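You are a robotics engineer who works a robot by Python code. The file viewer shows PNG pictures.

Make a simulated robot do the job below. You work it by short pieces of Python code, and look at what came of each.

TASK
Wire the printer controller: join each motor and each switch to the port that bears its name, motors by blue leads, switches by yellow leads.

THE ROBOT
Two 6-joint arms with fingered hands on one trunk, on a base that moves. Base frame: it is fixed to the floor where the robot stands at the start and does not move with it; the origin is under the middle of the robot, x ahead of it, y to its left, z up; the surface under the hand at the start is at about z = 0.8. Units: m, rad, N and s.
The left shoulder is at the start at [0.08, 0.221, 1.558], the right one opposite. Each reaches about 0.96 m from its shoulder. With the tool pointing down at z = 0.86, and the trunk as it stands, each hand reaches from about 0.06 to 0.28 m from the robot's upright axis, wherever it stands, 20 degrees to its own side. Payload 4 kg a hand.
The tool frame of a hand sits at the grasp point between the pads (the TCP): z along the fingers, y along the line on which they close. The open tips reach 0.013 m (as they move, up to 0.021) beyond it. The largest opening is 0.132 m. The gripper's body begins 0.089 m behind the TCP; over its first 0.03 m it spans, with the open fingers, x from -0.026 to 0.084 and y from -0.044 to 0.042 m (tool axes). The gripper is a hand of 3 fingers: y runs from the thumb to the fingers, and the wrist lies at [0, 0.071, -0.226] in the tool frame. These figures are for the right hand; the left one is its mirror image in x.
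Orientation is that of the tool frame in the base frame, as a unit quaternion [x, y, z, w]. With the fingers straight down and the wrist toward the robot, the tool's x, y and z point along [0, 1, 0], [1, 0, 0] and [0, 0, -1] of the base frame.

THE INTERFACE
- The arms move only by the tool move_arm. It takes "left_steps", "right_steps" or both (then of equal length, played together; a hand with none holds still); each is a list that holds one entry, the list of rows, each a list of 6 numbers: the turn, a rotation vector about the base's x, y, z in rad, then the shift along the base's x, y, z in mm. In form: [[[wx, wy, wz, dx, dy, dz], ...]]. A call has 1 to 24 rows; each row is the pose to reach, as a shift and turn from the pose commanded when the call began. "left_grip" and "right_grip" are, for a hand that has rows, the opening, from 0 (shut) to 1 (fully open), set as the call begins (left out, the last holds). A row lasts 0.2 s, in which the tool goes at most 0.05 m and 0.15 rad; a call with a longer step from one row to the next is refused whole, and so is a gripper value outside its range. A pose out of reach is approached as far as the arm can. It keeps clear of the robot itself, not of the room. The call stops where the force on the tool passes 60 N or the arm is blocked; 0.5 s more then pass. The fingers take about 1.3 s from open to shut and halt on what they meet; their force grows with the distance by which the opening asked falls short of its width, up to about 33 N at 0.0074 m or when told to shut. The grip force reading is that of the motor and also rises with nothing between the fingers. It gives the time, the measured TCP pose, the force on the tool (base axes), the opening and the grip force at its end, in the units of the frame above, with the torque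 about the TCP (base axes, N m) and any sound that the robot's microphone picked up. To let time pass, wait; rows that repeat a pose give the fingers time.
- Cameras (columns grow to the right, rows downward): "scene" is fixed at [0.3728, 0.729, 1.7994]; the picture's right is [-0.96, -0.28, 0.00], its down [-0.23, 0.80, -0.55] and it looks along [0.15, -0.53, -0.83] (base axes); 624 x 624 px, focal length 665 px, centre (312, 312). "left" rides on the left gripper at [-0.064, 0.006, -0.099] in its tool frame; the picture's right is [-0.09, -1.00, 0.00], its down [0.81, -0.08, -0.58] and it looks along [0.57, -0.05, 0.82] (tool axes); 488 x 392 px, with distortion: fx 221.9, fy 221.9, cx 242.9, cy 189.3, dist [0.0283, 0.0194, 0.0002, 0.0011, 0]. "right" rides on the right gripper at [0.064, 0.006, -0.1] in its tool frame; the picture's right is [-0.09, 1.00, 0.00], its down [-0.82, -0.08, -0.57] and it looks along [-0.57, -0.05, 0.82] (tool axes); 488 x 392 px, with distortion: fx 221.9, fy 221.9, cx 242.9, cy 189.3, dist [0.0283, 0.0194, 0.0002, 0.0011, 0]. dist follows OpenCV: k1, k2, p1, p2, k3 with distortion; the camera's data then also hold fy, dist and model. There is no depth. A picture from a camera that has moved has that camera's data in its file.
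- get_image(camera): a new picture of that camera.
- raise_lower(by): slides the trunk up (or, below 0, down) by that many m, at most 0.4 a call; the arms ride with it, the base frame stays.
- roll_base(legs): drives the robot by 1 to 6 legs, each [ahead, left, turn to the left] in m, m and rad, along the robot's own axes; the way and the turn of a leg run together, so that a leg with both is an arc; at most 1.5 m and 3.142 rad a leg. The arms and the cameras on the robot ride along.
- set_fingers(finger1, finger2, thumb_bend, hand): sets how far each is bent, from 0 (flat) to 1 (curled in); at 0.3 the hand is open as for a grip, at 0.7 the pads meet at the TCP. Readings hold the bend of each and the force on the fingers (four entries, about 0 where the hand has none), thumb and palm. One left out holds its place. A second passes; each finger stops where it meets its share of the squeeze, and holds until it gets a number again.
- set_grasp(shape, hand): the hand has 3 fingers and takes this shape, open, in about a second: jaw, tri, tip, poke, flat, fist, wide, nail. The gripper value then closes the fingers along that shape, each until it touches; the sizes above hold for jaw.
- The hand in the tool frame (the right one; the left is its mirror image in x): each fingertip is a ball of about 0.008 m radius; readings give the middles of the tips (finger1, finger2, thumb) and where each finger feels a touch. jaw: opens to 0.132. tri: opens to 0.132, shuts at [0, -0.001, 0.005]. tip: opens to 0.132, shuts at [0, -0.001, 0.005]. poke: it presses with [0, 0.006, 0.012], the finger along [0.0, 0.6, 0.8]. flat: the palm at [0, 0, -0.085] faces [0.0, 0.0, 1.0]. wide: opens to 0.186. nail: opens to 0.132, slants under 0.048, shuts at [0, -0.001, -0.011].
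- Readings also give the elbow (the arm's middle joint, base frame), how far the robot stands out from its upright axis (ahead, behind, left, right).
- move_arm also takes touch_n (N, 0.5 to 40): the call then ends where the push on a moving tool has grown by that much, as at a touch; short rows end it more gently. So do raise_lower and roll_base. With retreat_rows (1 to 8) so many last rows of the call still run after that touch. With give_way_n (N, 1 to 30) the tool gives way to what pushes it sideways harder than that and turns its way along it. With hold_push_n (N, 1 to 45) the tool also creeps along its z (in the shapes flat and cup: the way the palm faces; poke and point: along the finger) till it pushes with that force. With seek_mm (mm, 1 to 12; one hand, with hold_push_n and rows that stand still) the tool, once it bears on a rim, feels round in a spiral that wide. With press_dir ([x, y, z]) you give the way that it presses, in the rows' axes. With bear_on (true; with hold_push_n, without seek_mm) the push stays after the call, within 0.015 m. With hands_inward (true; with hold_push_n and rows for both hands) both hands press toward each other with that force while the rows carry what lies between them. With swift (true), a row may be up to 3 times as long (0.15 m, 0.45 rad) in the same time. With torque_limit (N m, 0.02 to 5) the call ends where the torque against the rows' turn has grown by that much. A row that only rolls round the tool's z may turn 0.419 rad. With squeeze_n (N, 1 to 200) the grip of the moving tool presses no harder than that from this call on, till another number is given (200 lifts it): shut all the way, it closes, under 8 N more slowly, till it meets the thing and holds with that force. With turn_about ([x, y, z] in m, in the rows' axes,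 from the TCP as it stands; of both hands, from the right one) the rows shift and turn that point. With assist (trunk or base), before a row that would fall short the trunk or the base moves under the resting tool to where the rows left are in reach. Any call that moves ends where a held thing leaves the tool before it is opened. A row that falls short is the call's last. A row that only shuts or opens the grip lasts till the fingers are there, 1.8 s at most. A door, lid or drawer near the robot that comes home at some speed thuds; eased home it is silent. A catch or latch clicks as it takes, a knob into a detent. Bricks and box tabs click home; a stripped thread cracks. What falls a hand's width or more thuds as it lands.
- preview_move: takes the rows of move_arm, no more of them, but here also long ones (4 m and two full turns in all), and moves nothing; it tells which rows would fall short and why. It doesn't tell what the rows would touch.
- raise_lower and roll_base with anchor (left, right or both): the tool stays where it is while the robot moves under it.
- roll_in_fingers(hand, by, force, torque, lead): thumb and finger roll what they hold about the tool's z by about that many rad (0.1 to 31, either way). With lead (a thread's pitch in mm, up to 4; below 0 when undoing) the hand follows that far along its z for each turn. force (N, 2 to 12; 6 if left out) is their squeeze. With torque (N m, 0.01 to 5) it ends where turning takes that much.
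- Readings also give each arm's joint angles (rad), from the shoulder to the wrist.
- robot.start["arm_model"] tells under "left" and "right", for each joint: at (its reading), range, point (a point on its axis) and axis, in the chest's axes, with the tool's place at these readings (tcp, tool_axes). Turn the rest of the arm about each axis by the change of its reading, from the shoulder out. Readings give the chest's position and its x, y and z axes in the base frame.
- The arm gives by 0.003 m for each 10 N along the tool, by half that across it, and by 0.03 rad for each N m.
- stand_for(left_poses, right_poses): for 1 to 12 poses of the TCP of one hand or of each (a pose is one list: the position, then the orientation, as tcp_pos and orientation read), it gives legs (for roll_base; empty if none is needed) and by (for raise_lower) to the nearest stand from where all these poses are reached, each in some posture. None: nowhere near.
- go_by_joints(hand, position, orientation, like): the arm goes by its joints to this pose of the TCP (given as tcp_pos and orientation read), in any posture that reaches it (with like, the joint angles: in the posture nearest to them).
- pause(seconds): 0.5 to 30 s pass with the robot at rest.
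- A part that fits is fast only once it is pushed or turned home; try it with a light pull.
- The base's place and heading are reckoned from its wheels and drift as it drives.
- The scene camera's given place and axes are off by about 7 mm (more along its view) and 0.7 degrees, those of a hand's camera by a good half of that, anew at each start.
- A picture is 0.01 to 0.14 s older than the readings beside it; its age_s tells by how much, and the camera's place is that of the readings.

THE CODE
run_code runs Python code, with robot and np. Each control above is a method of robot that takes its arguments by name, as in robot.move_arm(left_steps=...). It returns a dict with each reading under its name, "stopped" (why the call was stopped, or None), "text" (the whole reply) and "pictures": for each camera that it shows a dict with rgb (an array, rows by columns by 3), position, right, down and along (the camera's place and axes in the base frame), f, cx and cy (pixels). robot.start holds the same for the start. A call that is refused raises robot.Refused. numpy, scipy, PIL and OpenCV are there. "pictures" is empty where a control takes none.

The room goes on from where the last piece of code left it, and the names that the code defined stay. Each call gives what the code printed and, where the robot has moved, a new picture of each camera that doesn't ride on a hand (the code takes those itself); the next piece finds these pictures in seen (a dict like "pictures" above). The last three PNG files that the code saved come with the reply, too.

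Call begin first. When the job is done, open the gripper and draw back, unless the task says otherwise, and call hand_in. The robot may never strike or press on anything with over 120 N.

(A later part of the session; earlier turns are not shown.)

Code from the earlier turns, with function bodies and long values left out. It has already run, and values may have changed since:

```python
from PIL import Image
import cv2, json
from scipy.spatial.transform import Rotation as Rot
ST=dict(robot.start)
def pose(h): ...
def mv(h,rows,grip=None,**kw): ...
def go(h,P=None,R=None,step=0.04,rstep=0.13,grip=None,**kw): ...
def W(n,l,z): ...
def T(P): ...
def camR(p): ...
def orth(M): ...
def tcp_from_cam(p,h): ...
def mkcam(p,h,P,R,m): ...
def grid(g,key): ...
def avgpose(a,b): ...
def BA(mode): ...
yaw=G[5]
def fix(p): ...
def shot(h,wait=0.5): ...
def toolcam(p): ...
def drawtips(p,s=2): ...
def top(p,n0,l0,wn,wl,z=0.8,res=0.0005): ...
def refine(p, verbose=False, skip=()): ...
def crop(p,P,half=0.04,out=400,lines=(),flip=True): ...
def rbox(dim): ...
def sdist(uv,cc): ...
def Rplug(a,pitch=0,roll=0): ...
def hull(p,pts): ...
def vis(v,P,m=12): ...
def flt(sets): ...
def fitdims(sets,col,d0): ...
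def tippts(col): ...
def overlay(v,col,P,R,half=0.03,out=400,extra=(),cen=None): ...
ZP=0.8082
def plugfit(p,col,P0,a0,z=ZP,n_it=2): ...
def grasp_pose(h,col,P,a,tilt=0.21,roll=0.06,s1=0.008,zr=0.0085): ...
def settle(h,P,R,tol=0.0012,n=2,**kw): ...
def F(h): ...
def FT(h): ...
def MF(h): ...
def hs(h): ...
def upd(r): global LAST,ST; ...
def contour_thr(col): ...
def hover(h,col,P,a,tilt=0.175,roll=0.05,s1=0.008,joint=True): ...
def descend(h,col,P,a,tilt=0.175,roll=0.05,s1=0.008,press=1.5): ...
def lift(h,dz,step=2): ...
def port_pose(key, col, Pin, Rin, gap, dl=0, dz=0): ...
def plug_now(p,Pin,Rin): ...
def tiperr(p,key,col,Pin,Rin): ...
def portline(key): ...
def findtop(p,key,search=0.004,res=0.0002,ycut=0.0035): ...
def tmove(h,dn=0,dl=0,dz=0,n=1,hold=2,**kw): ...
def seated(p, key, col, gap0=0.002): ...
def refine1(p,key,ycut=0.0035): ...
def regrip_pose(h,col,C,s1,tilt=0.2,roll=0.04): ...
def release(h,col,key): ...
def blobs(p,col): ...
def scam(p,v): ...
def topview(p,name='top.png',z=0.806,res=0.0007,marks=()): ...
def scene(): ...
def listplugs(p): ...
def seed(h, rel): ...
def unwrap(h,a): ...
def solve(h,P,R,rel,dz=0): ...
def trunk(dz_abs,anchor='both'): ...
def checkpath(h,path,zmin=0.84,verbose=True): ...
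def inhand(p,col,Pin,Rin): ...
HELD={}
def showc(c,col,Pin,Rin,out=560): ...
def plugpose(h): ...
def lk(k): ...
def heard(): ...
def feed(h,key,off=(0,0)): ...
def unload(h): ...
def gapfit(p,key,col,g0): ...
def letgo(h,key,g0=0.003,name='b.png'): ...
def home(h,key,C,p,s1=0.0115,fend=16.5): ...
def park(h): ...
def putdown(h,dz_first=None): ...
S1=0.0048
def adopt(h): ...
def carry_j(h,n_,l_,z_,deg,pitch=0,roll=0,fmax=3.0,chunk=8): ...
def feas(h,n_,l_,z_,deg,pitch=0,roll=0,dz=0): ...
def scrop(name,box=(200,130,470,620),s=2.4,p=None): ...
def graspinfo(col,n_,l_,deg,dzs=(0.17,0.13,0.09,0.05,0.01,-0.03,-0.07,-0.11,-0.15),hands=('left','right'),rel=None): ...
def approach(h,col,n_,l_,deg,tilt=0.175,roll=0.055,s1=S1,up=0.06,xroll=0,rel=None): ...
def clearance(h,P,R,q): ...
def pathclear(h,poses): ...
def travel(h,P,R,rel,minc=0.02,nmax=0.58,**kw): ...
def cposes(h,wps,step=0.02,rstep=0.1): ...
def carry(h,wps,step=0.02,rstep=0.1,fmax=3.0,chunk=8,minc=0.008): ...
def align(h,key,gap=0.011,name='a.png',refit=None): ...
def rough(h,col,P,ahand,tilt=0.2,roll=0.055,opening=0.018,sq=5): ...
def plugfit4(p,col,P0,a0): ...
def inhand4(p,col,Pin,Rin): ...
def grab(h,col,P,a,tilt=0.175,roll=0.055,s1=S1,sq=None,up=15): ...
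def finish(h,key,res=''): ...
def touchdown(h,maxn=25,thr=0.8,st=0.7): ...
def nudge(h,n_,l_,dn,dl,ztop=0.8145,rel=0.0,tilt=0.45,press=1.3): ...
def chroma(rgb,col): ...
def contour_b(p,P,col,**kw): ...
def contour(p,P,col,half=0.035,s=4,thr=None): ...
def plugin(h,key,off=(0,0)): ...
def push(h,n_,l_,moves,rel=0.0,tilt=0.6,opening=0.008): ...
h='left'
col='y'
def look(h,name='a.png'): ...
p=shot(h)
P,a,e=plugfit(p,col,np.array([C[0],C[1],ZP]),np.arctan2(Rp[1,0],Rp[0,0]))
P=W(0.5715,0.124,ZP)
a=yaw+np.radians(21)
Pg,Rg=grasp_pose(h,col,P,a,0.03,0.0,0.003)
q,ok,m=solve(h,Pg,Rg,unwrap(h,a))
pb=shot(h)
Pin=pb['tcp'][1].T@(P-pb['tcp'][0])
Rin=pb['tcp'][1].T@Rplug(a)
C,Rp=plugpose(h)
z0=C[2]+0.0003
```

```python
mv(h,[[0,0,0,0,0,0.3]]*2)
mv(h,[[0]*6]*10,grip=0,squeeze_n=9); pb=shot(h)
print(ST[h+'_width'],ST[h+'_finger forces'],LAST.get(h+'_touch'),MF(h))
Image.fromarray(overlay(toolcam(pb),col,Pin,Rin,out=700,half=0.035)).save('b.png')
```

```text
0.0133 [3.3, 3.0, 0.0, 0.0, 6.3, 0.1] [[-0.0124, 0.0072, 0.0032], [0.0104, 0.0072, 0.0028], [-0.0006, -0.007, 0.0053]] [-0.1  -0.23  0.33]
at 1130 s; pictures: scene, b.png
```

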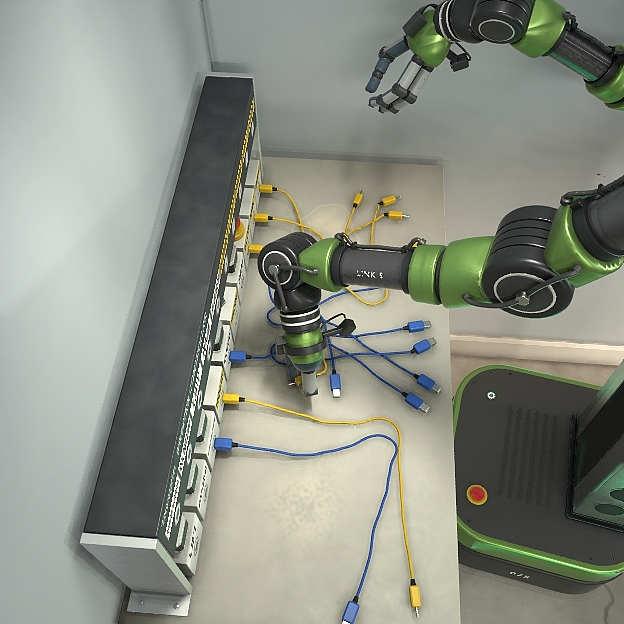

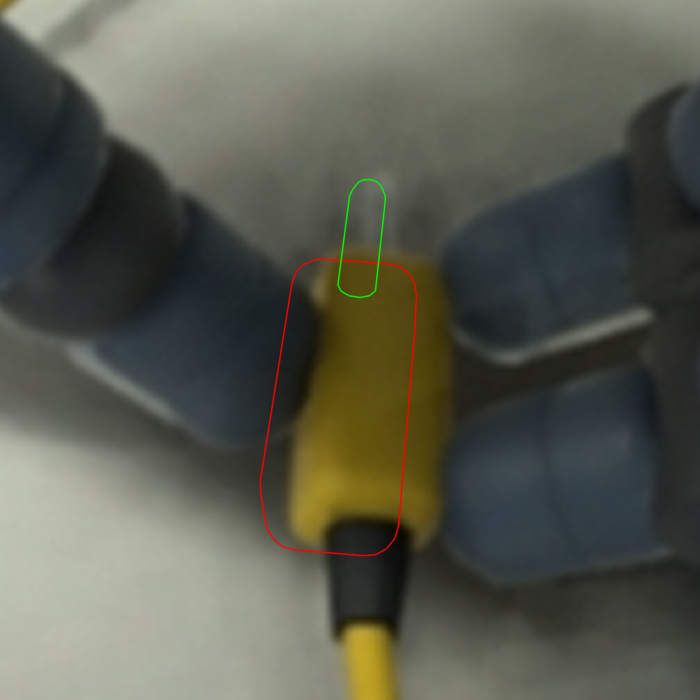

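```python
H=HELD[h]; H['ref']=pb; adopt(h)
mv(h,[[0,0,0,0,0,1],[0,0,0,0,0,2],[0,0,0,0,0,2]])
C,Rp=plugpose(h); z0=C[2]; print(T(C))
ok=carry(h,[(0.565,0.138,z0,50),(0.556,0.152,z0,85),(0.553,0.16,z0,115),(0.555,0.162,z0,140)],step=0.008,rstep=0.1,minc=0.004,chunk=4,fmax=8)
p=look(h)
```

```text
[0.5727 0.1225 0.8097]
carried; joint margin 0.11, clearance 0.009 panel, max force 1.3
in hand [ 0.1699 -0.2846 -1.8993  0.2626] [2.7, 3.5, 0.1, 0.0, 6.2, 0.0] 0.0132
at 1140 s; pictures: scene, a.png
```

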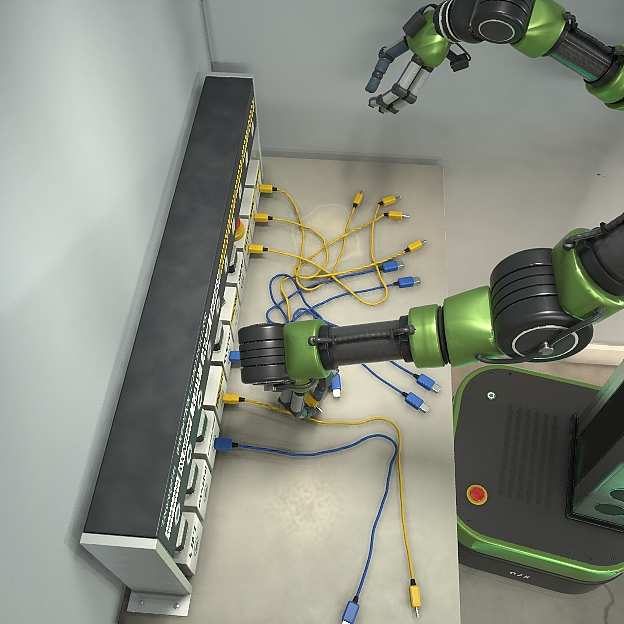

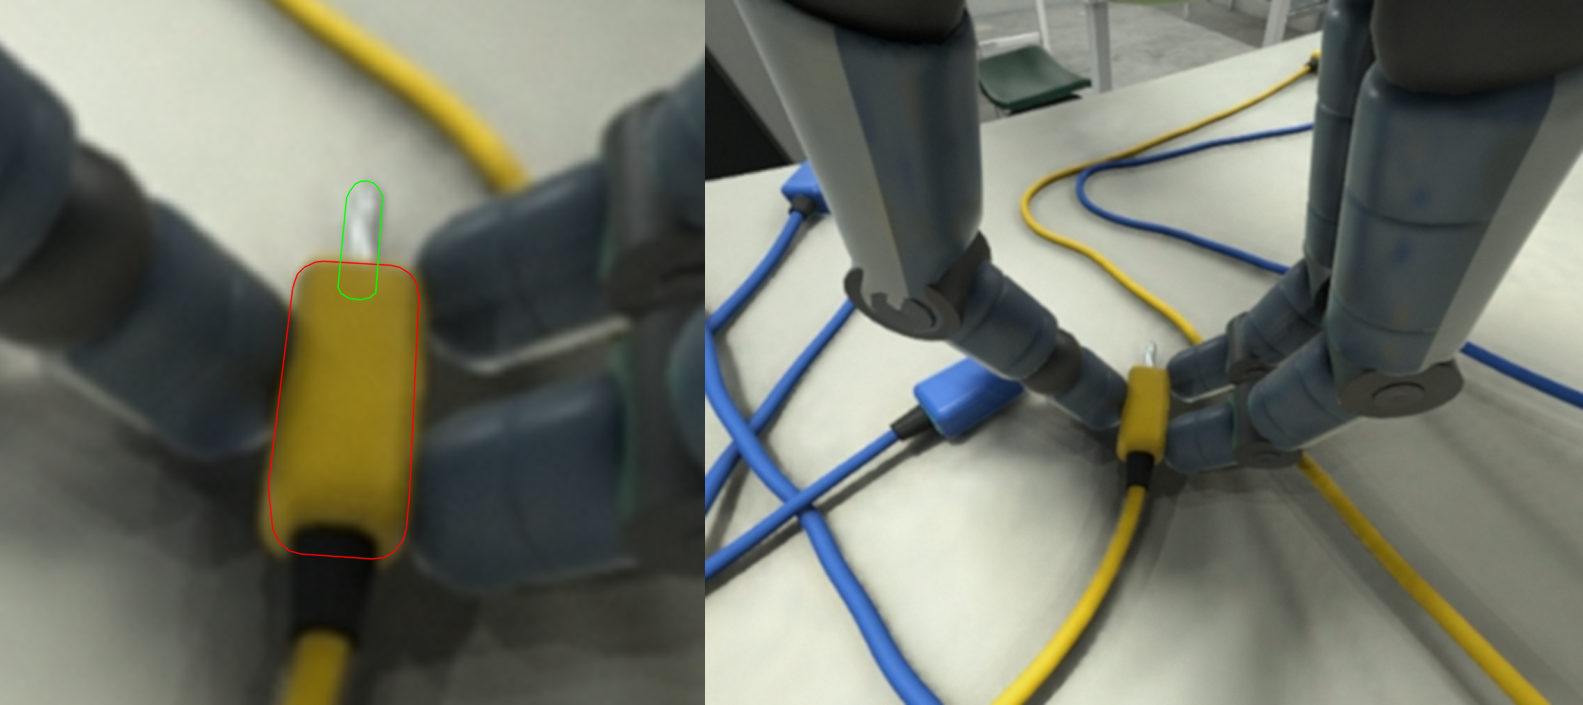

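```python
upd(robot.pause(seconds=3))
ok=carry(h,[(0.556,0.158,z0,110),(0.558,0.155,z0,85)],step=0.008,rstep=0.1,minc=0.004,chunk=4,fmax=8)
C,a=putdown(h); print(T(C),np.degrees(a-yaw))
p=shot(h); P,a,e=plugfit(p,col,np.array([C[0],C[1],ZP]),a); print(T(P),np.degrees(a-yaw),e)
Pg,Rg=grasp_pose(h,col,P,a,0.175,0.055,S1); q,ok,m=solve(h,Pg,Rg,unwrap(h,a)); print(ok,m,clearance(h,Pg,Rg,q))
Image.fromarray(np.hstack([overlay(p,col,P,Rplug(a),out=705,half=0.035),cv2.resize(p['rgb'][::-1,::-1],None,fx=1.8,fy=1.8,interpolation=cv2.INTER_CUBIC)[:705]])).save('a.png')
```

```text
carried; joint margin 0.11, clearance 0.007 panel, max force 0.5
[0.5575 0.1562 0.8063] 85.00261770180744
[0.5596 0.1561 0.8082] 83.32331368531584 1.2432116049468505
True 0.12735277799841271 (np.float64(0.022634618793075545), 'panel')
at 1157 s; pictures: scene, a.png
```

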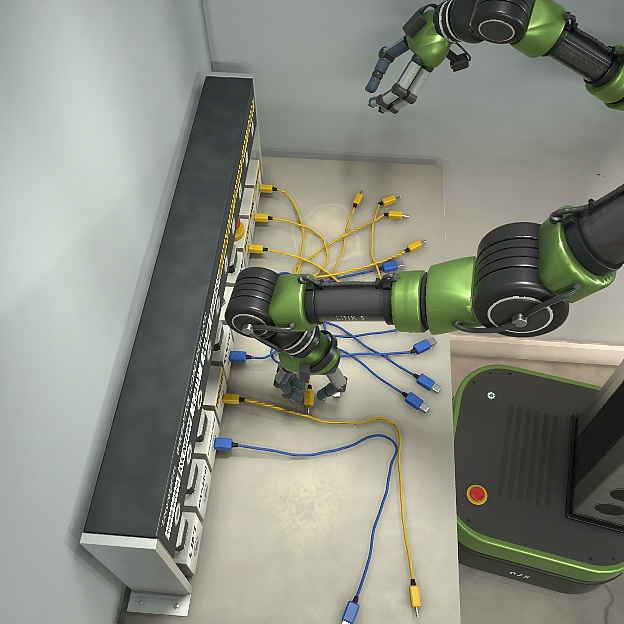

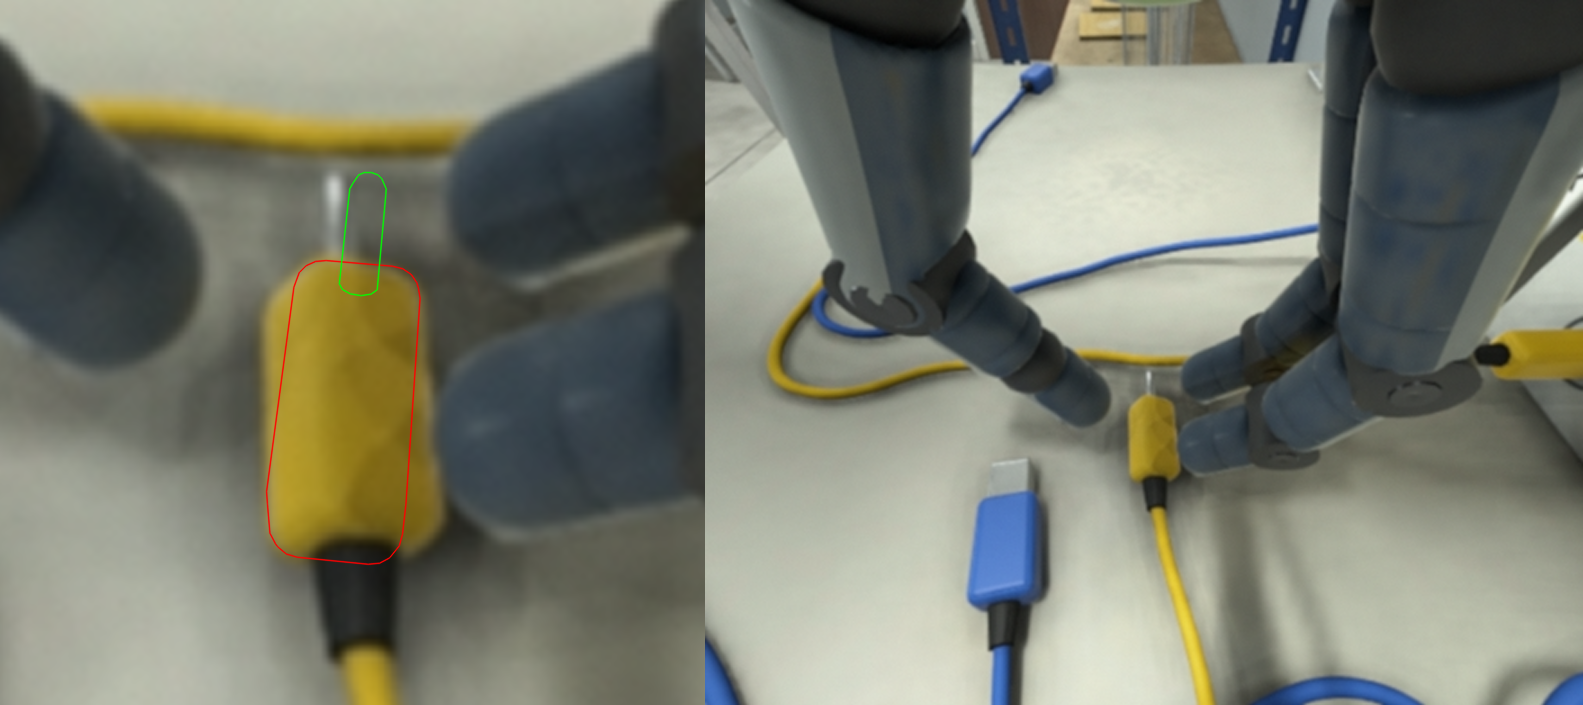

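```python
P=W(0.5592,0.1565,ZP); a=yaw+np.radians(90)
Pg,Rg=grasp_pose(h,col,P,a,0.155,0.01,S1); q,ok,m=solve(h,Pg,Rg,unwrap(h,a)); print(ok,m,clearance(h,Pg,Rg,q))
go(h,Pg+[0,0,0.02],Rg,step=0.005,rstep=0.08,grip=0.026/0.132)
descend(h,col,P,a,0.155,0.01,S1,press=1.0)
pa=shot(h)
mv(h,[[0]*6]*12,grip=0,squeeze_n=4); pb=shot(h)
print(ST[h+'_width'],ST[h+'_finger forces'],LAST.get(h+'_touch'),MF(h))
Pin=pb['tcp'][1].T@(P-pb['tcp'][0]); Rin=pb['tcp'][1].T@Rplug(a)
mv(h,[[0]*6]*10,grip=0,squeeze_n=9); pc=shot(h)
print(ST[h+'_width'],ST[h+'_finger forces'],LAST.get(h+'_touch'),MF(h))
Image.fromarray(np.hstack([overlay(toolcam(x),col,Pin,Rin,out=560,half=0.033) for x in(pa,pb,pc)])).save('b.png')
```

```text
True 0.13167533870580939 (np.float64(0.0074141451928109725), 'panel')
down: z-err -0.8 [2.8, 0.0, 0.0, 0.1, 0.0, 0.0] [[-0.0153, 0.0192, 0.0144], None, None]
0.0112 [3.7, 1.8, 0.0, 0.1, 3.4, 0.1] [[-0.0139, 0.0105, 0.0102], [0.0109, 0.0086, 0.0057], [0.0006, -0.0056, 0.007]] [ 0.52 -0.86  3.14]
0.0125 [6.1, 4.4, 0.1, 0.1, 7.3, 0.1] [[-0.0139, 0.0103, 0.0077], [0.0107, 0.0076, 0.0059], [-0.0003, -0.006, 0.0058]] [ 1.31 -0.04  2.53]
at 1171 s; pictures: scene, b.png
```

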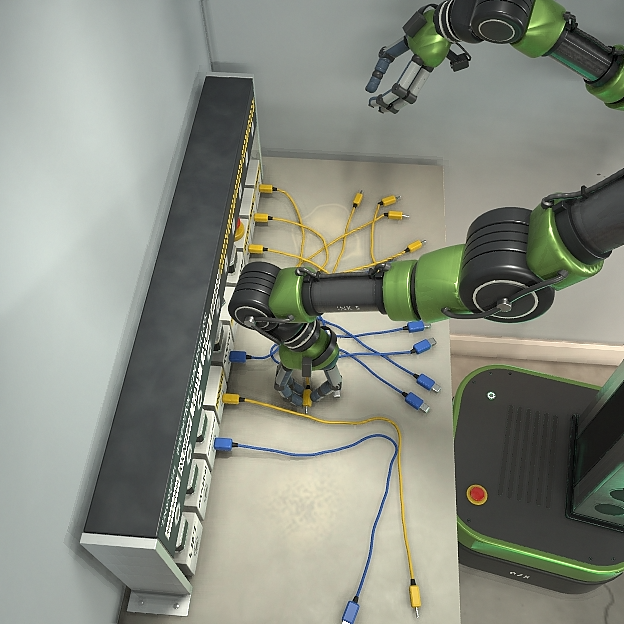

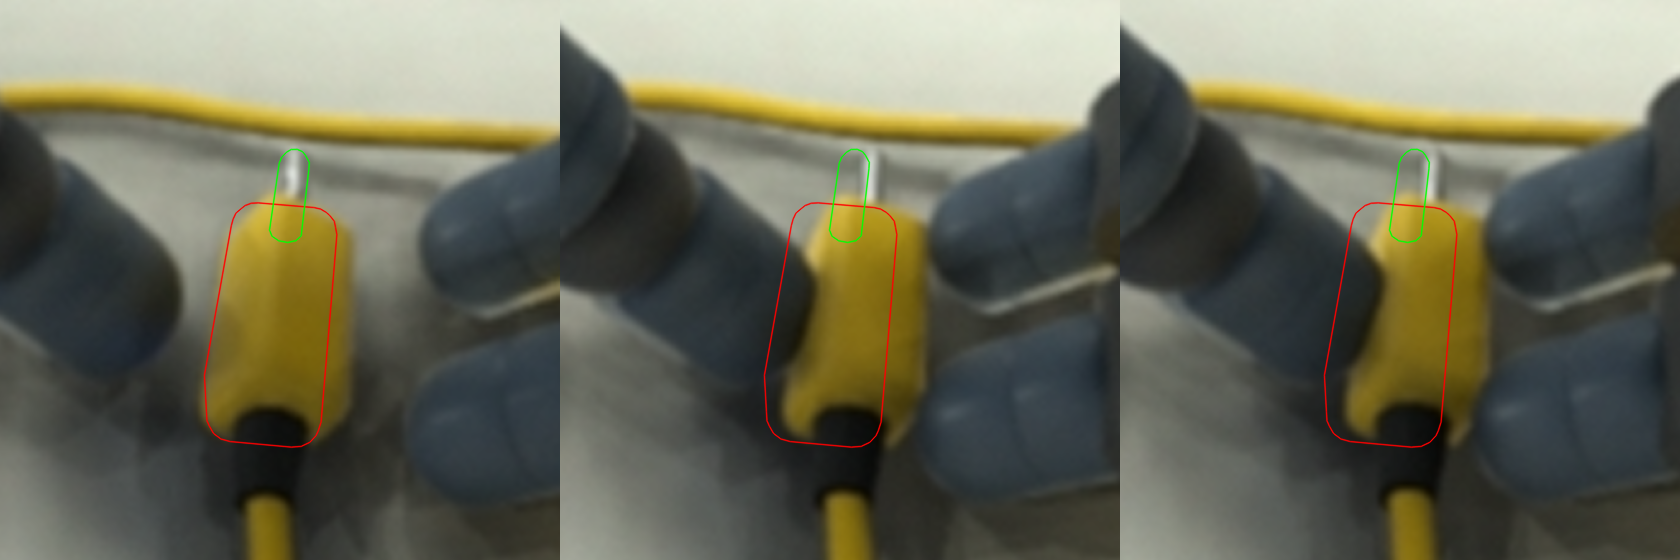

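```python
def rollabout(h,a,ang,piv,dz=0,n=4):
    P0,R0=pose(h); ax=np.array([np.cos(a),np.sin(a),0]); rows=[]
    for i in range(1,n+1):
        w=ax*ang*i/n; Rw=Rot.from_rotvec(w).as_matrix(); d=(piv+Rw@(P0-piv)-P0)*1000+np.array([0,0,dz*i/n]); rows.append(list(w)+list(d))
    return mv(h,rows+[rows[-1]]*2)
P0,R0=pose(h); piv=P0+R0@np.array([0,0.014,0.0045])
ims=[]
for k in range(2):
    rollabout(h,a,-0.04,piv,0.3); pc=shot(h)
    print(ST[h+'_width'],ST[h+'_finger forces'],LAST.get(h+'_touch'),MF(h)); ims.append(overlay(toolcam(pc),col,Pin,Rin,out=560,half=0.033))
Image.fromarray(np.hstack(ims)).save('b.png')
```

```text
0.0124 [4.9, 4.4, 0.1, 0.0, 8.7, 0.0] [[-0.0127, 0.0096, 0.0063], [0.0104, 0.0076, 0.0051], [-0.001, -0.0069, 0.0064]] [-0.21  0.69  2.37]
0.0114 [3.4, 4.3, 0.1, 0.1, 11.2, 0.0] [[-0.0114, 0.0079, 0.0029], [0.0108, 0.0079, 0.0056], [-0.0016, -0.0088, 0.0089]] [0.04 0.85 3.17]
at 1174 s; pictures: scene, b.png
```

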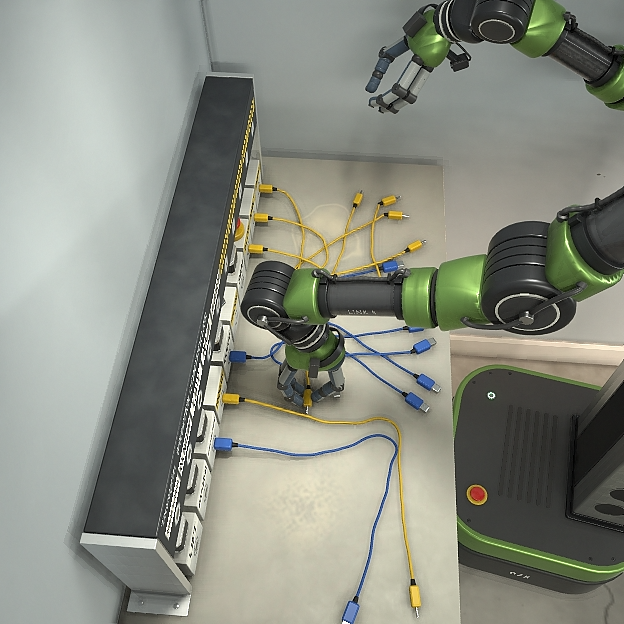

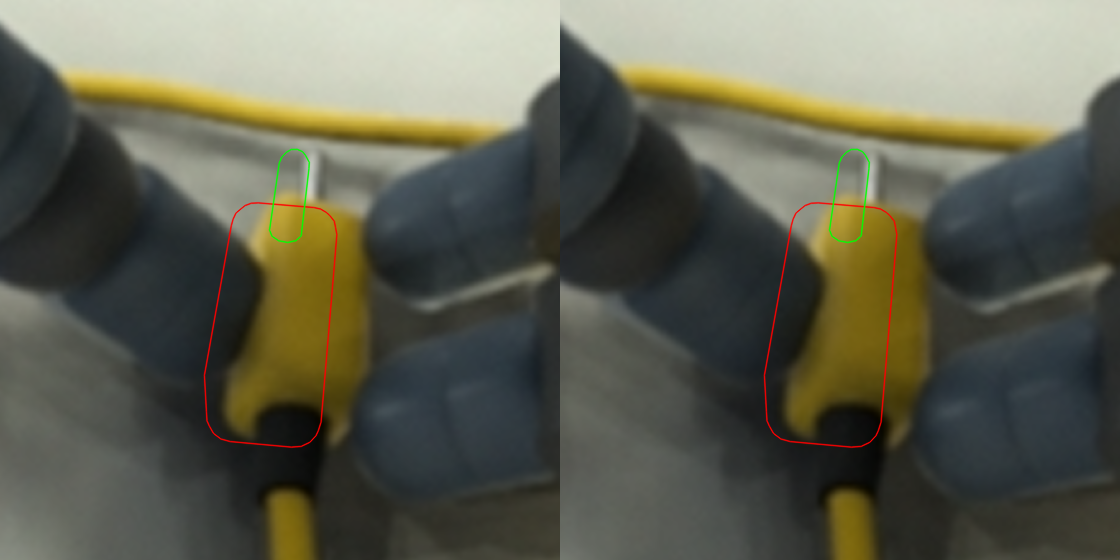

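```python
ims=[]
mv(h,[[0,0,0,0,0,0.5],[0,0,0,0,0,1],[0,0,0,0,0,1.5],[0,0,0,0,0,2],[0,0,0,0,0,3],[0,0,0,0,0,3]])
for k in range(3):
    pc=shot(h,2.0); print(ST[h+'_width'],ST[h+'_finger forces'],LAST.get(h+'_touch'),MF(h)); ims.append(overlay(toolcam(pc),col,Pin,Rin,out=560,half=0.033))
Image.fromarray(np.hstack(ims)).save('b.png')
```

```text
0.0105 [3.1, 4.0, 0.1, 0.0, 6.7, 0.0] [[-0.0107, 0.0081, 0.0023], [0.0116, 0.0069, 0.0055], [0.0001, -0.0072, 0.0054]] [-0.08  0.04 -0.04]
0.0113 [3.2, 4.6, 0.1, 0.0, 7.4, 0.1] [[-0.0107, 0.0082, 0.0031], [0.0111, 0.008, 0.0052], [0.0001, -0.0066, 0.0056]] [-0.29  0.19 -0.12]
0.0113 [3.2, 4.6, 0.1, 0.0, 7.4, 0.0] [[-0.0116, 0.0077, 0.0029], [0.0112, 0.0077, 0.0059], [0.0, -0.0055, 0.0055]] [-0.09  0.12  0.  ]
at 1181 s; pictures: scene, b.png
```

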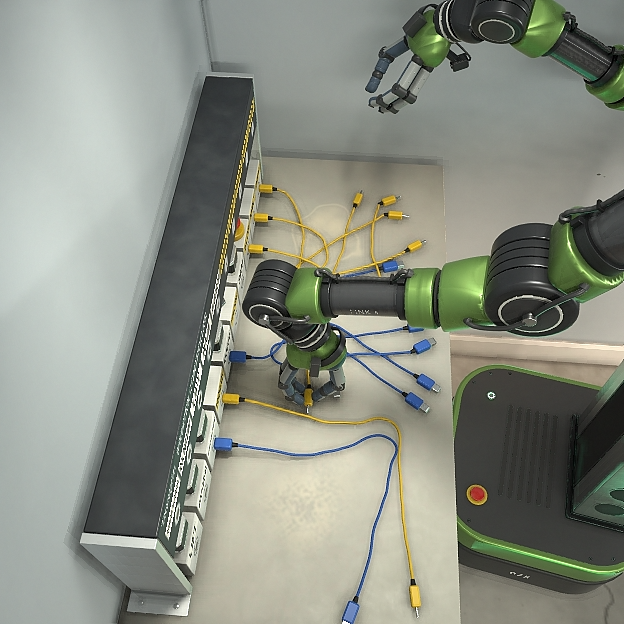

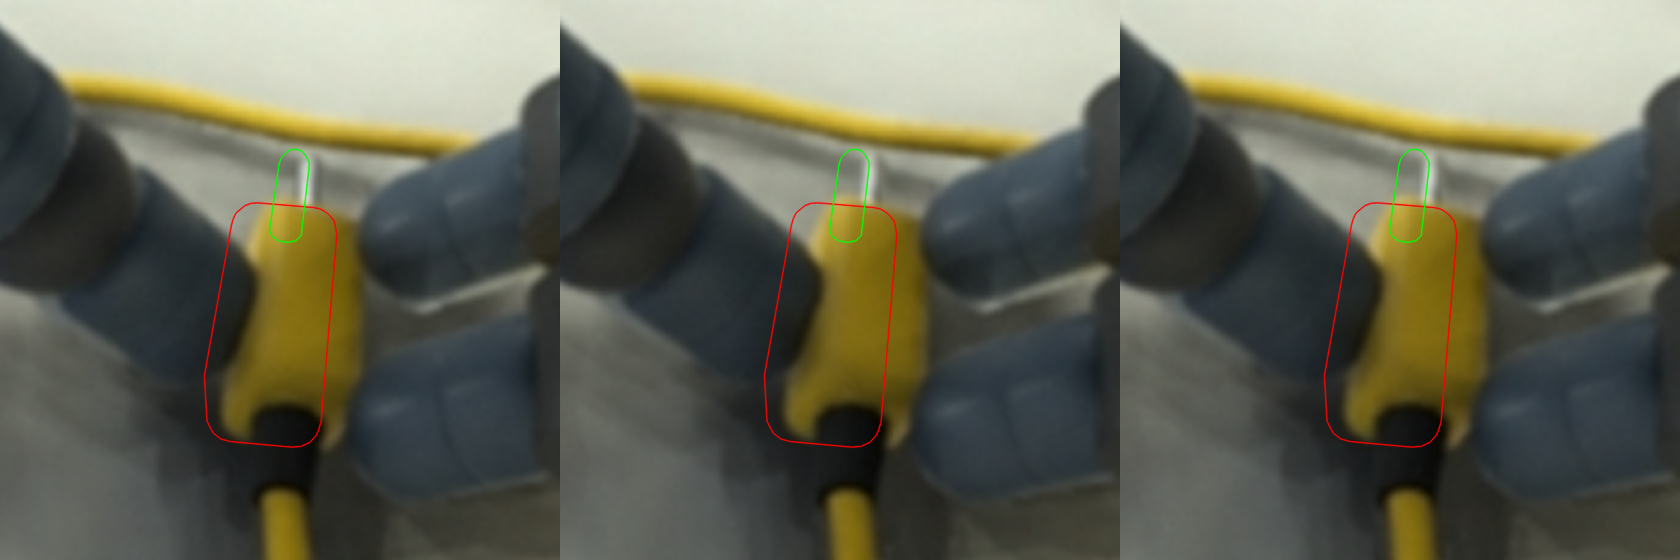

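```python
HELD[h]=dict(col='y',Pin=Pin,Rin=Rin,ref=pc); adopt(h)
lift(h,20,5)
p=shot(h)
Pb,ab,e=plugfit(p,'b',W(0.518,0.121,ZP),yaw+np.radians(95)); print(T(Pb),np.degrees(ab-yaw),e)
Image.fromarray(np.hstack([overlay(p,'b',Pb,Rplug(ab),out=705,half=0.045),cv2.resize(p['rgb'][::-1,::-1],None,fx=1.8,fy=1.8,interpolation=cv2.INTER_CUBIC)[:705]])).save('a.png')
print(ST[h+'_width'],ST[h+'_finger forces'],LAST.get(h+'_touch'))
```

```text
[0.5175 0.1235 0.8082] 97.80401684042582 0.18866397026252457
0.0114 [3.2, 4.6, 0.0, 0.0, 7.5, 0.0] [[-0.0105, 0.008, 0.003], [0.0115, 0.008, 0.0048], [0.0006, -0.0071, 0.0062]]
at 1183 s; pictures: scene, a.png
```

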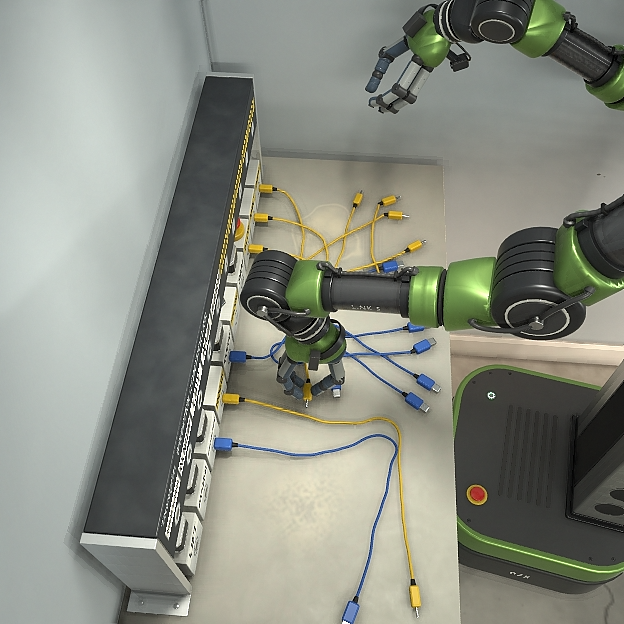

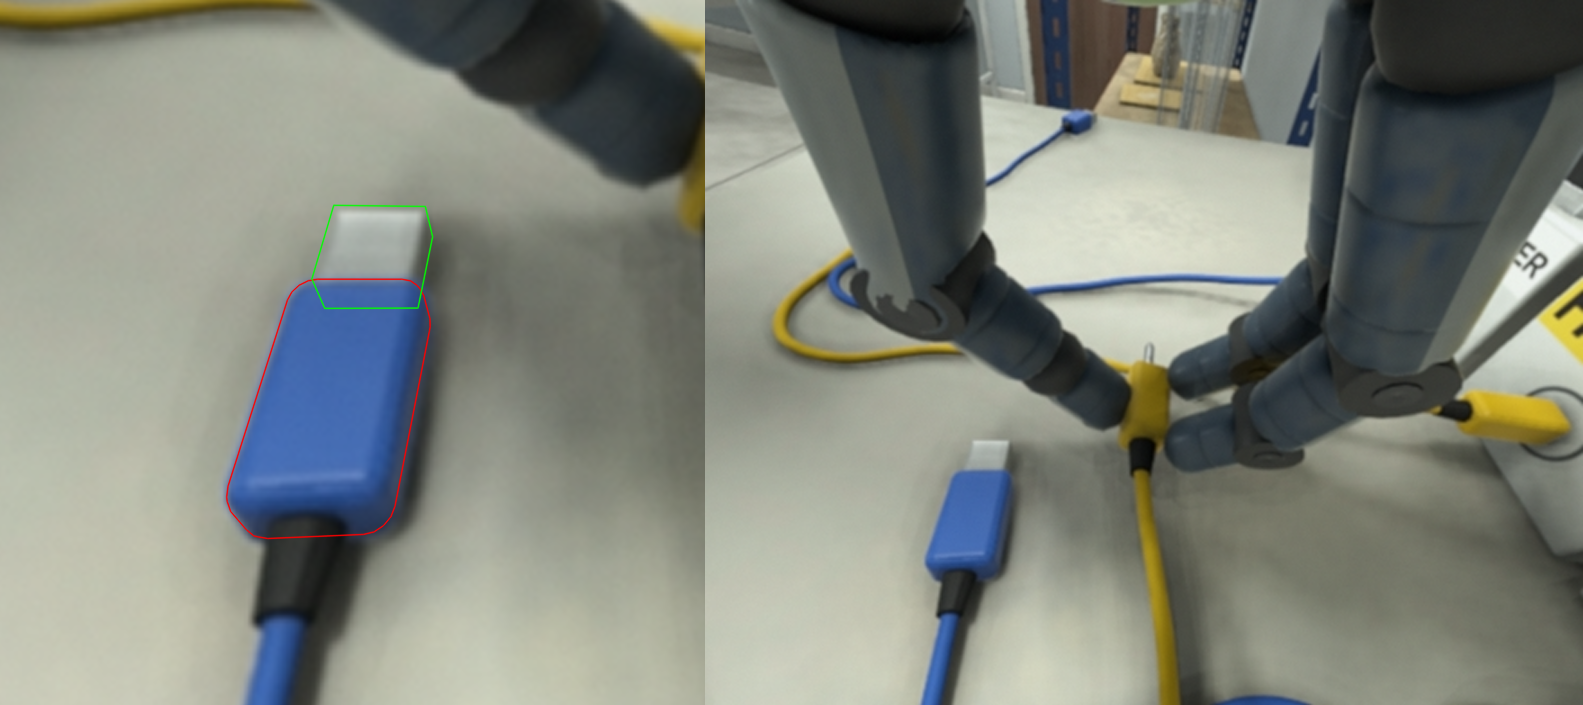

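```python
H=HELD[h]
_,Rg=grasp_pose(h,col,Pb,ab,0.175,0.04,S1)
Pg=Pb+[0,0,0.0126+0.001]-Rg@H['Pin']
cur=ST['chest position'][2]-1.41
print([(d,)+tuple(solve(h,Pg+[0,0,z_],Rg,unwrap(h,ab),d-cur)[1:]) for d in (0.11,0.125,0.14) for z_ in (0.012,-0.003)])
```

```text
[(0.11, np.False_, np.float64(4.440892098500626e-16)), (0.11, np.True_, np.float64(0.0355182521725117)), (0.125, np.True_, np.float64(0.03551825217251614)), (0.125, np.True_, np.float64(0.09503922599934622)), (0.14, np.True_, np.float64(0.09503922599920367)), (0.14, np.True_, np.float64(0.1608618924841465))]
at 1183 s; pictures: none, as the robot has not moved
```

```python
trunk(0.14)
go(h,Pg+[0,0,0.008],Rg,step=0.008,rstep=0.04)
mv(h,[[0]*6]*3,grip=0,squeeze_n=6)
go(h,Pg+[0,0,0.001],Rg,step=0.003)
ims=[overlay(toolcam(shot(h)),col,H['Pin'],H['Rin'],out=560,half=0.033)]
for i in range(12):
    mv(h,[[0,0,0,0,0,-0.8]]*3); f=MF(h); print(i,round((pose(h)[0][2]-Pg[2])*1000,1),f,ST[h+'_width'],ST[h+'_finger forces'],[None if t is None else round(t[2]*1000,1) for t in LAST.get(h+'_touch')])
    if f[2]>7 or pose(h)[0][2]-Pg[2]<-0.0035: break
pc=shot(h); ims.append(overlay(toolcam(pc),col,H['Pin'],H['Rin'],out=560,half=0.033))
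Image.fromarray(np.hstack(ims)).save('b.png')
```

```text
0 0.1 [ 0.13 -0.2  -0.18] 0.011 [2.1, 3.1, 0.1, 0.1, 5.2, 0.1] [2.4, 5.5, 5.6]
1 -0.4 [-0.42 -0.29  0.11] 0.011 [1.8, 3.2, 0.0, 0.0, 5.1, 0.0] [3.2, 5.1, 5.9]
2 -0.6 [0.02 0.1  1.29] 0.0111 [1.9, 3.4, 0.0, 0.1, 5.4, 0.0] [3.1, 5.0, 6.1]
3 -0.6 [-0.88  0.41  1.75] 0.0109 [2.0, 2.9, 0.0, 0.0, 5.2, 0.1] [3.6, 5.2, 5.8]
4 -2.0 [0.03 0.21 1.65] 0.011 [2.0, 2.4, 0.0, 0.0, 4.7, 0.1] [4.3, 4.2, 4.5]
5 -2.4 [-0.36 -0.55  1.43] 0.0111 [1.5, 1.8, 0.1, 0.0, 3.8, 0.0] [4.4, 4.2, 5.4]
6 -3.6 [-0.4   0.4   3.77] 0.0125 [4.0, 2.4, 0.0, 0.0, 5.5, 0.1] [7.6, 4.2, 4.2]
at 1194 s; pictures: scene, b.png
```

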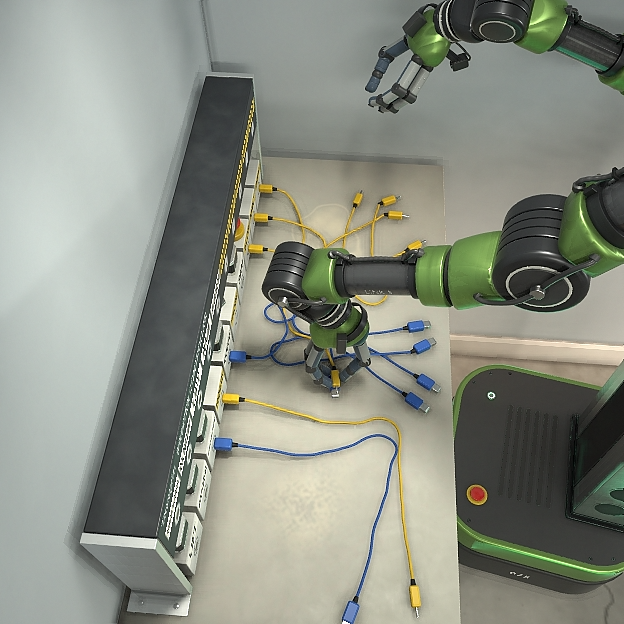

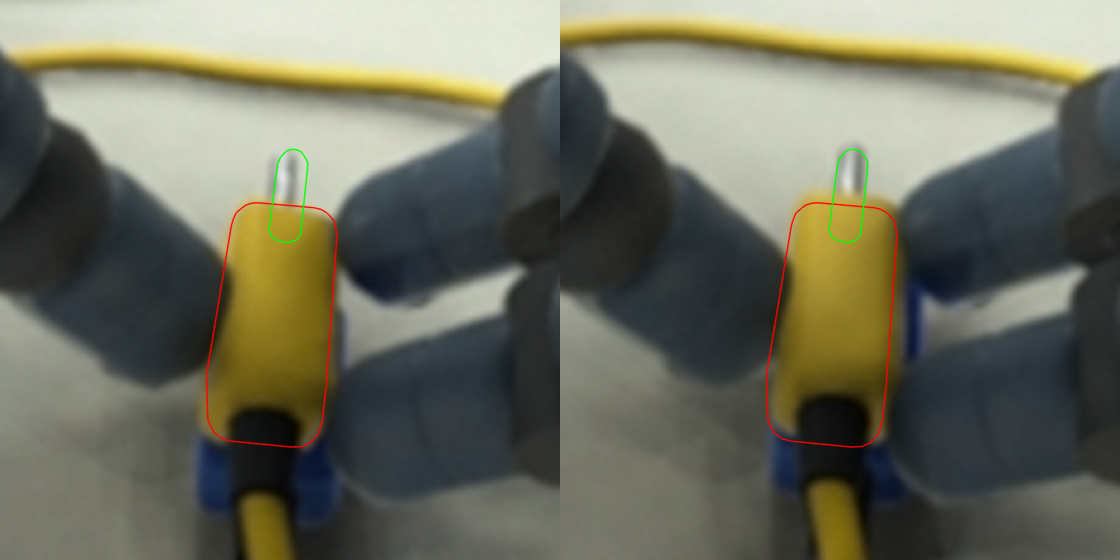

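```python
mv(h,[[0,0,0,0,0,0.5]]*3); mv(h,[[0]*6]*5,grip=0,squeeze_n=11); pb=shot(h)
print(MF(h),ST[h+'_finger forces'])
C,a2,e=plugfit(pb,col,Pb,ab,z=ZP+0.0127); print(T(C),np.degrees(a2-yaw),e)
Pin=pb['tcp'][1].T@(C-pb['tcp'][0]); Rin=pb['tcp'][1].T@Rplug(a2); print(Pin*1000)
lift(h,15,4); pc=shot(h,1.0); print(ST[h+'_width'],ST[h+'_finger forces'],LAST.get(h+'_touch'))
print(inhand4(pc,col,Pin,Rin)[1])
HELD[h]=dict(col=col,Pin=Pin,Rin=Rin,ref=pc); adopt(h)
Image.fromarray(np.hstack([overlay(toolcam(x),col,Pin,Rin,out=560,half=0.033) for x in(pb,pc)])).save('b.png')
for w in [(0.52,0.12,0.85,90,0,-20),(0.52,0.10,0.87,60,0,-20),(0.52,0.08,0.89,30,0,-15),(0.53,0.05,0.90,10,0,-5),(0.54,0.02,0.90,0,0,0),(0.58,0.02,0.87,0,0,0)]: print(w,feas(h,*w))
```

```text
[-0.36  0.65  3.2 ] [7.4, 4.9, 0.1, 0.0, 9.9, 0.0]
[0.5185 0.123  0.8209] 99.03120844953355 0.23401407364900706
[3.0352 0.8806 5.8338]
0.0111 [3.1, 3.4, 0.0, 0.0, 6.5, 0.0] [[-0.0124, 0.0083, 0.0043], [0.0114, 0.0074, 0.0042], [-0.0006, -0.0056, 0.0037]]
[-0.1265  0.2072  0.4943  0.8036  0.2633]
(0.52, 0.12, 0.85, 90, 0, -20) 0.26
(0.52, 0.1, 0.87, 60, 0, -20) 0.25
(0.52, 0.08, 0.89, 30, 0, -15) 0.26
(0.53, 0.05, 0.9, 10, 0, -5) 0.25
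(0.54, 0.02, 0.9, 0, 0, 0) 0.29
(0.58, 0.02, 0.87, 0, 0, 0) 0.43
at 1199 s; pictures: scene, b.png
```

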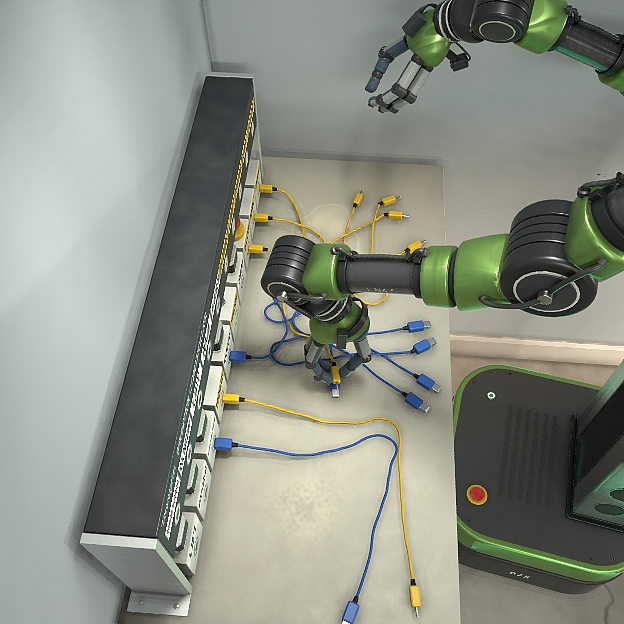

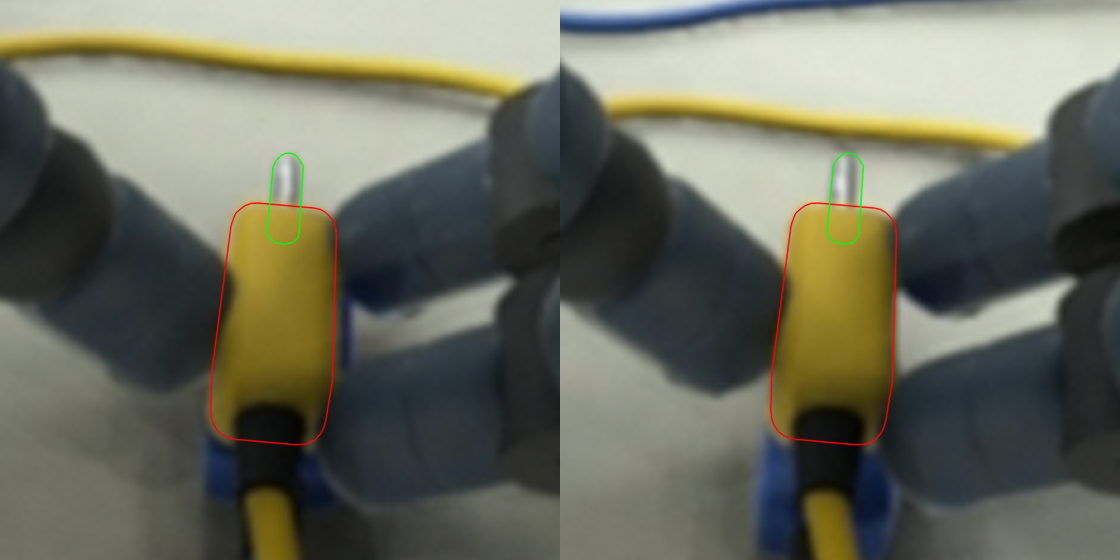

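```python
mv(h,[[0]*6]*4,grip=0,squeeze_n=16); print(ST[h+'_finger forces'])
ok=carry(h,[(0.52,0.125,0.85,90,0,-20),(0.52,0.11,0.875,60,0,-20),(0.525,0.09,0.895,30,0,-15),(0.53,0.055,0.905,10,0,-5),(0.535,0.01,0.905,0,0,0)],step=0.015)
p=look(h)
sc=scene(); topview(sc)
```

```text
[4.1, 4.9, 0.0, 0.0, 8.9, 0.0]
carried; joint margin 0.12, clearance 0.059 table, max force 1.7
in hand [-0.5205 -0.4338 -1.6191  0.2159] [4.1, 5.0, 0.1, 0.1, 9.3, 0.0] 0.0106
at 1209 s; pictures: scene, a.png, top.png
```

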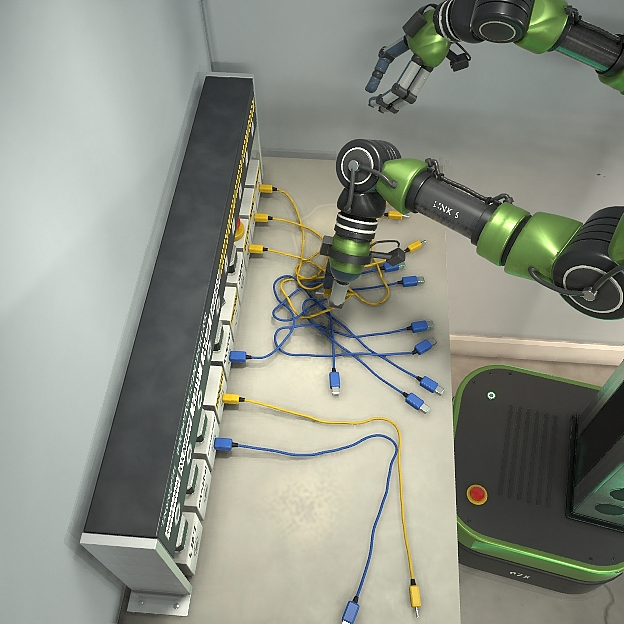

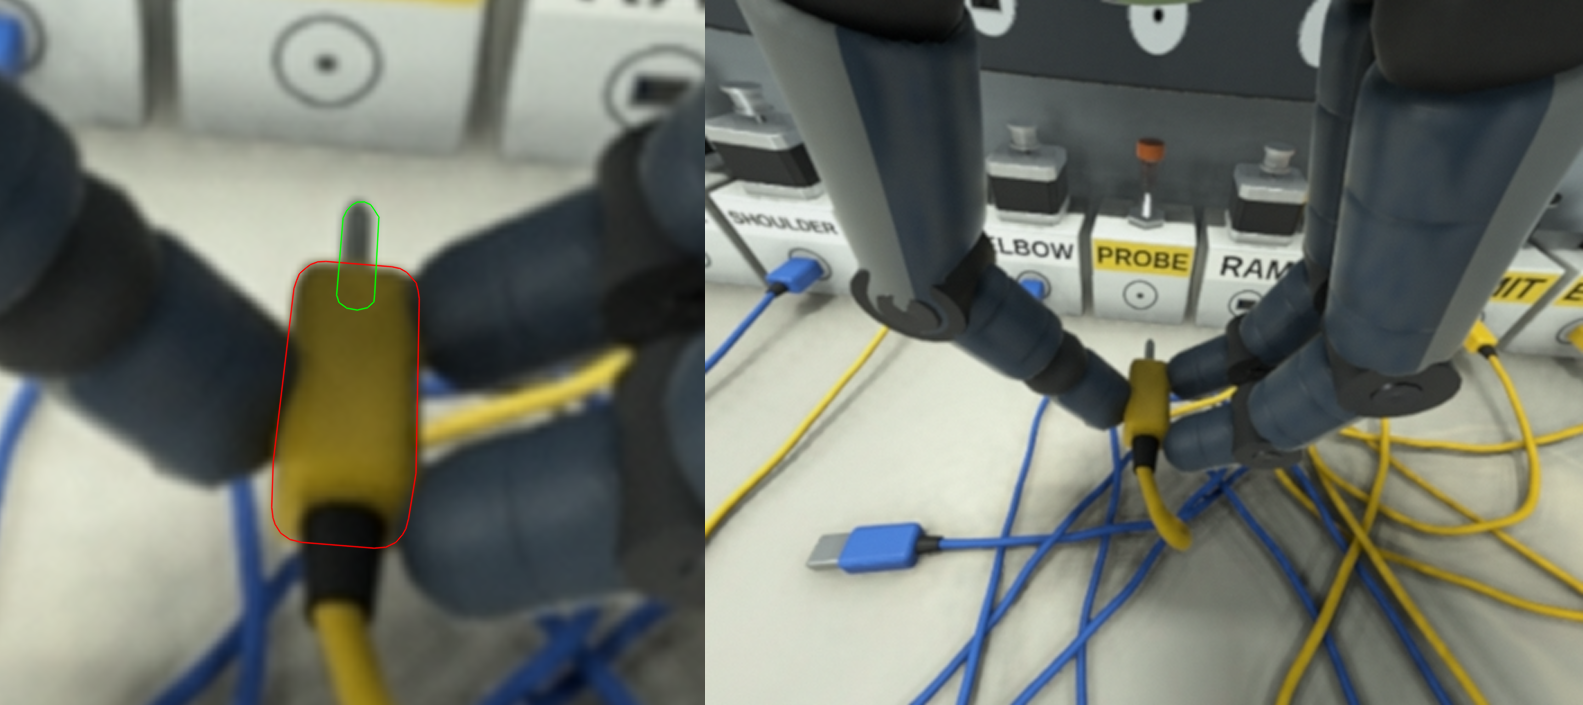

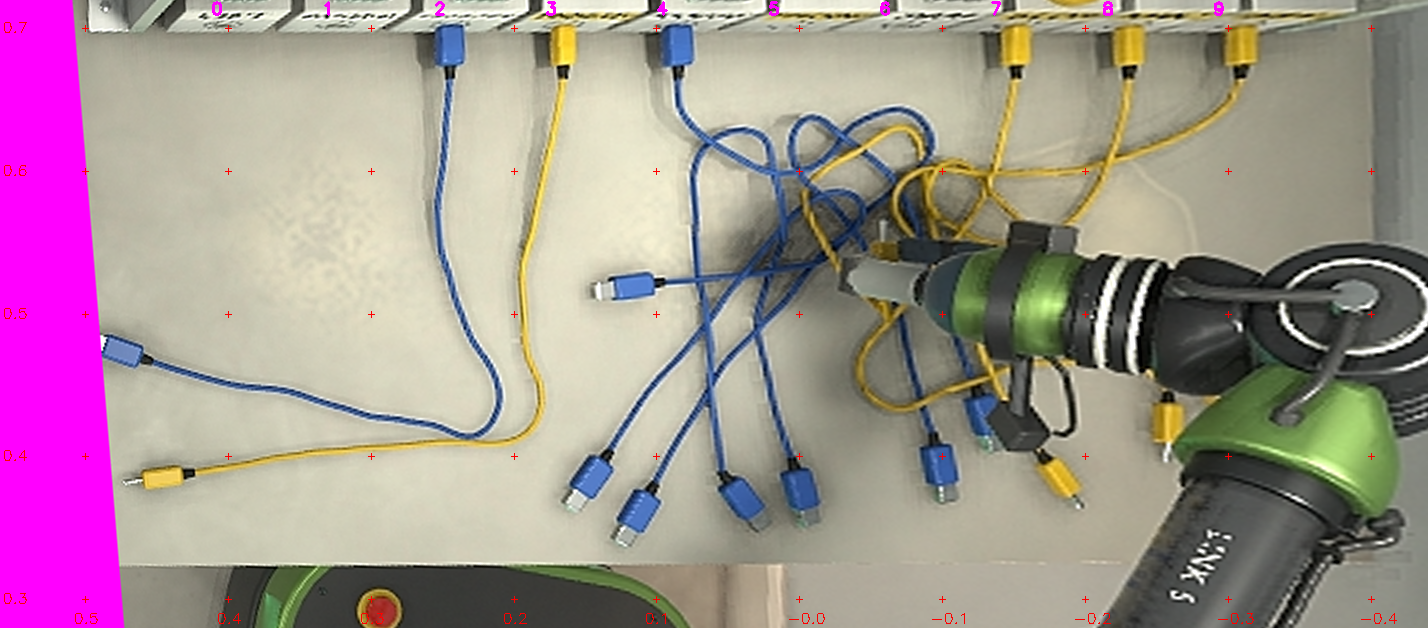

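```python
ok=carry(h,[(0.57,0.03,0.885,0,0,0),(0.60,0.05,0.86,0,0,0),(0.615,0.05,0.843,0,0,0)],step=0.012)
p=look(h,'b.png')
trunk(0.04)
ok=carry(h,[(0.635,0.024,0.838,0,0,0)],step=0.008)
p=look(h)
```

```text
carried; joint margin 0.29, clearance 0.065 panel, max force 0.6
in hand [-0.7838  0.475   2.8239  0.3279] [4.2, 5.5, 0.0, 0.0, 9.8, 0.0] 0.0108
carried; joint margin 0.32, clearance 0.045 panel, max force 0.2
in hand [-0.6857  0.4062  2.4289  0.3906] [4.0, 5.5, 0.0, 0.0, 9.7, 0.1] 0.0108
at 1220 s; pictures: scene, b.png, a.png
```

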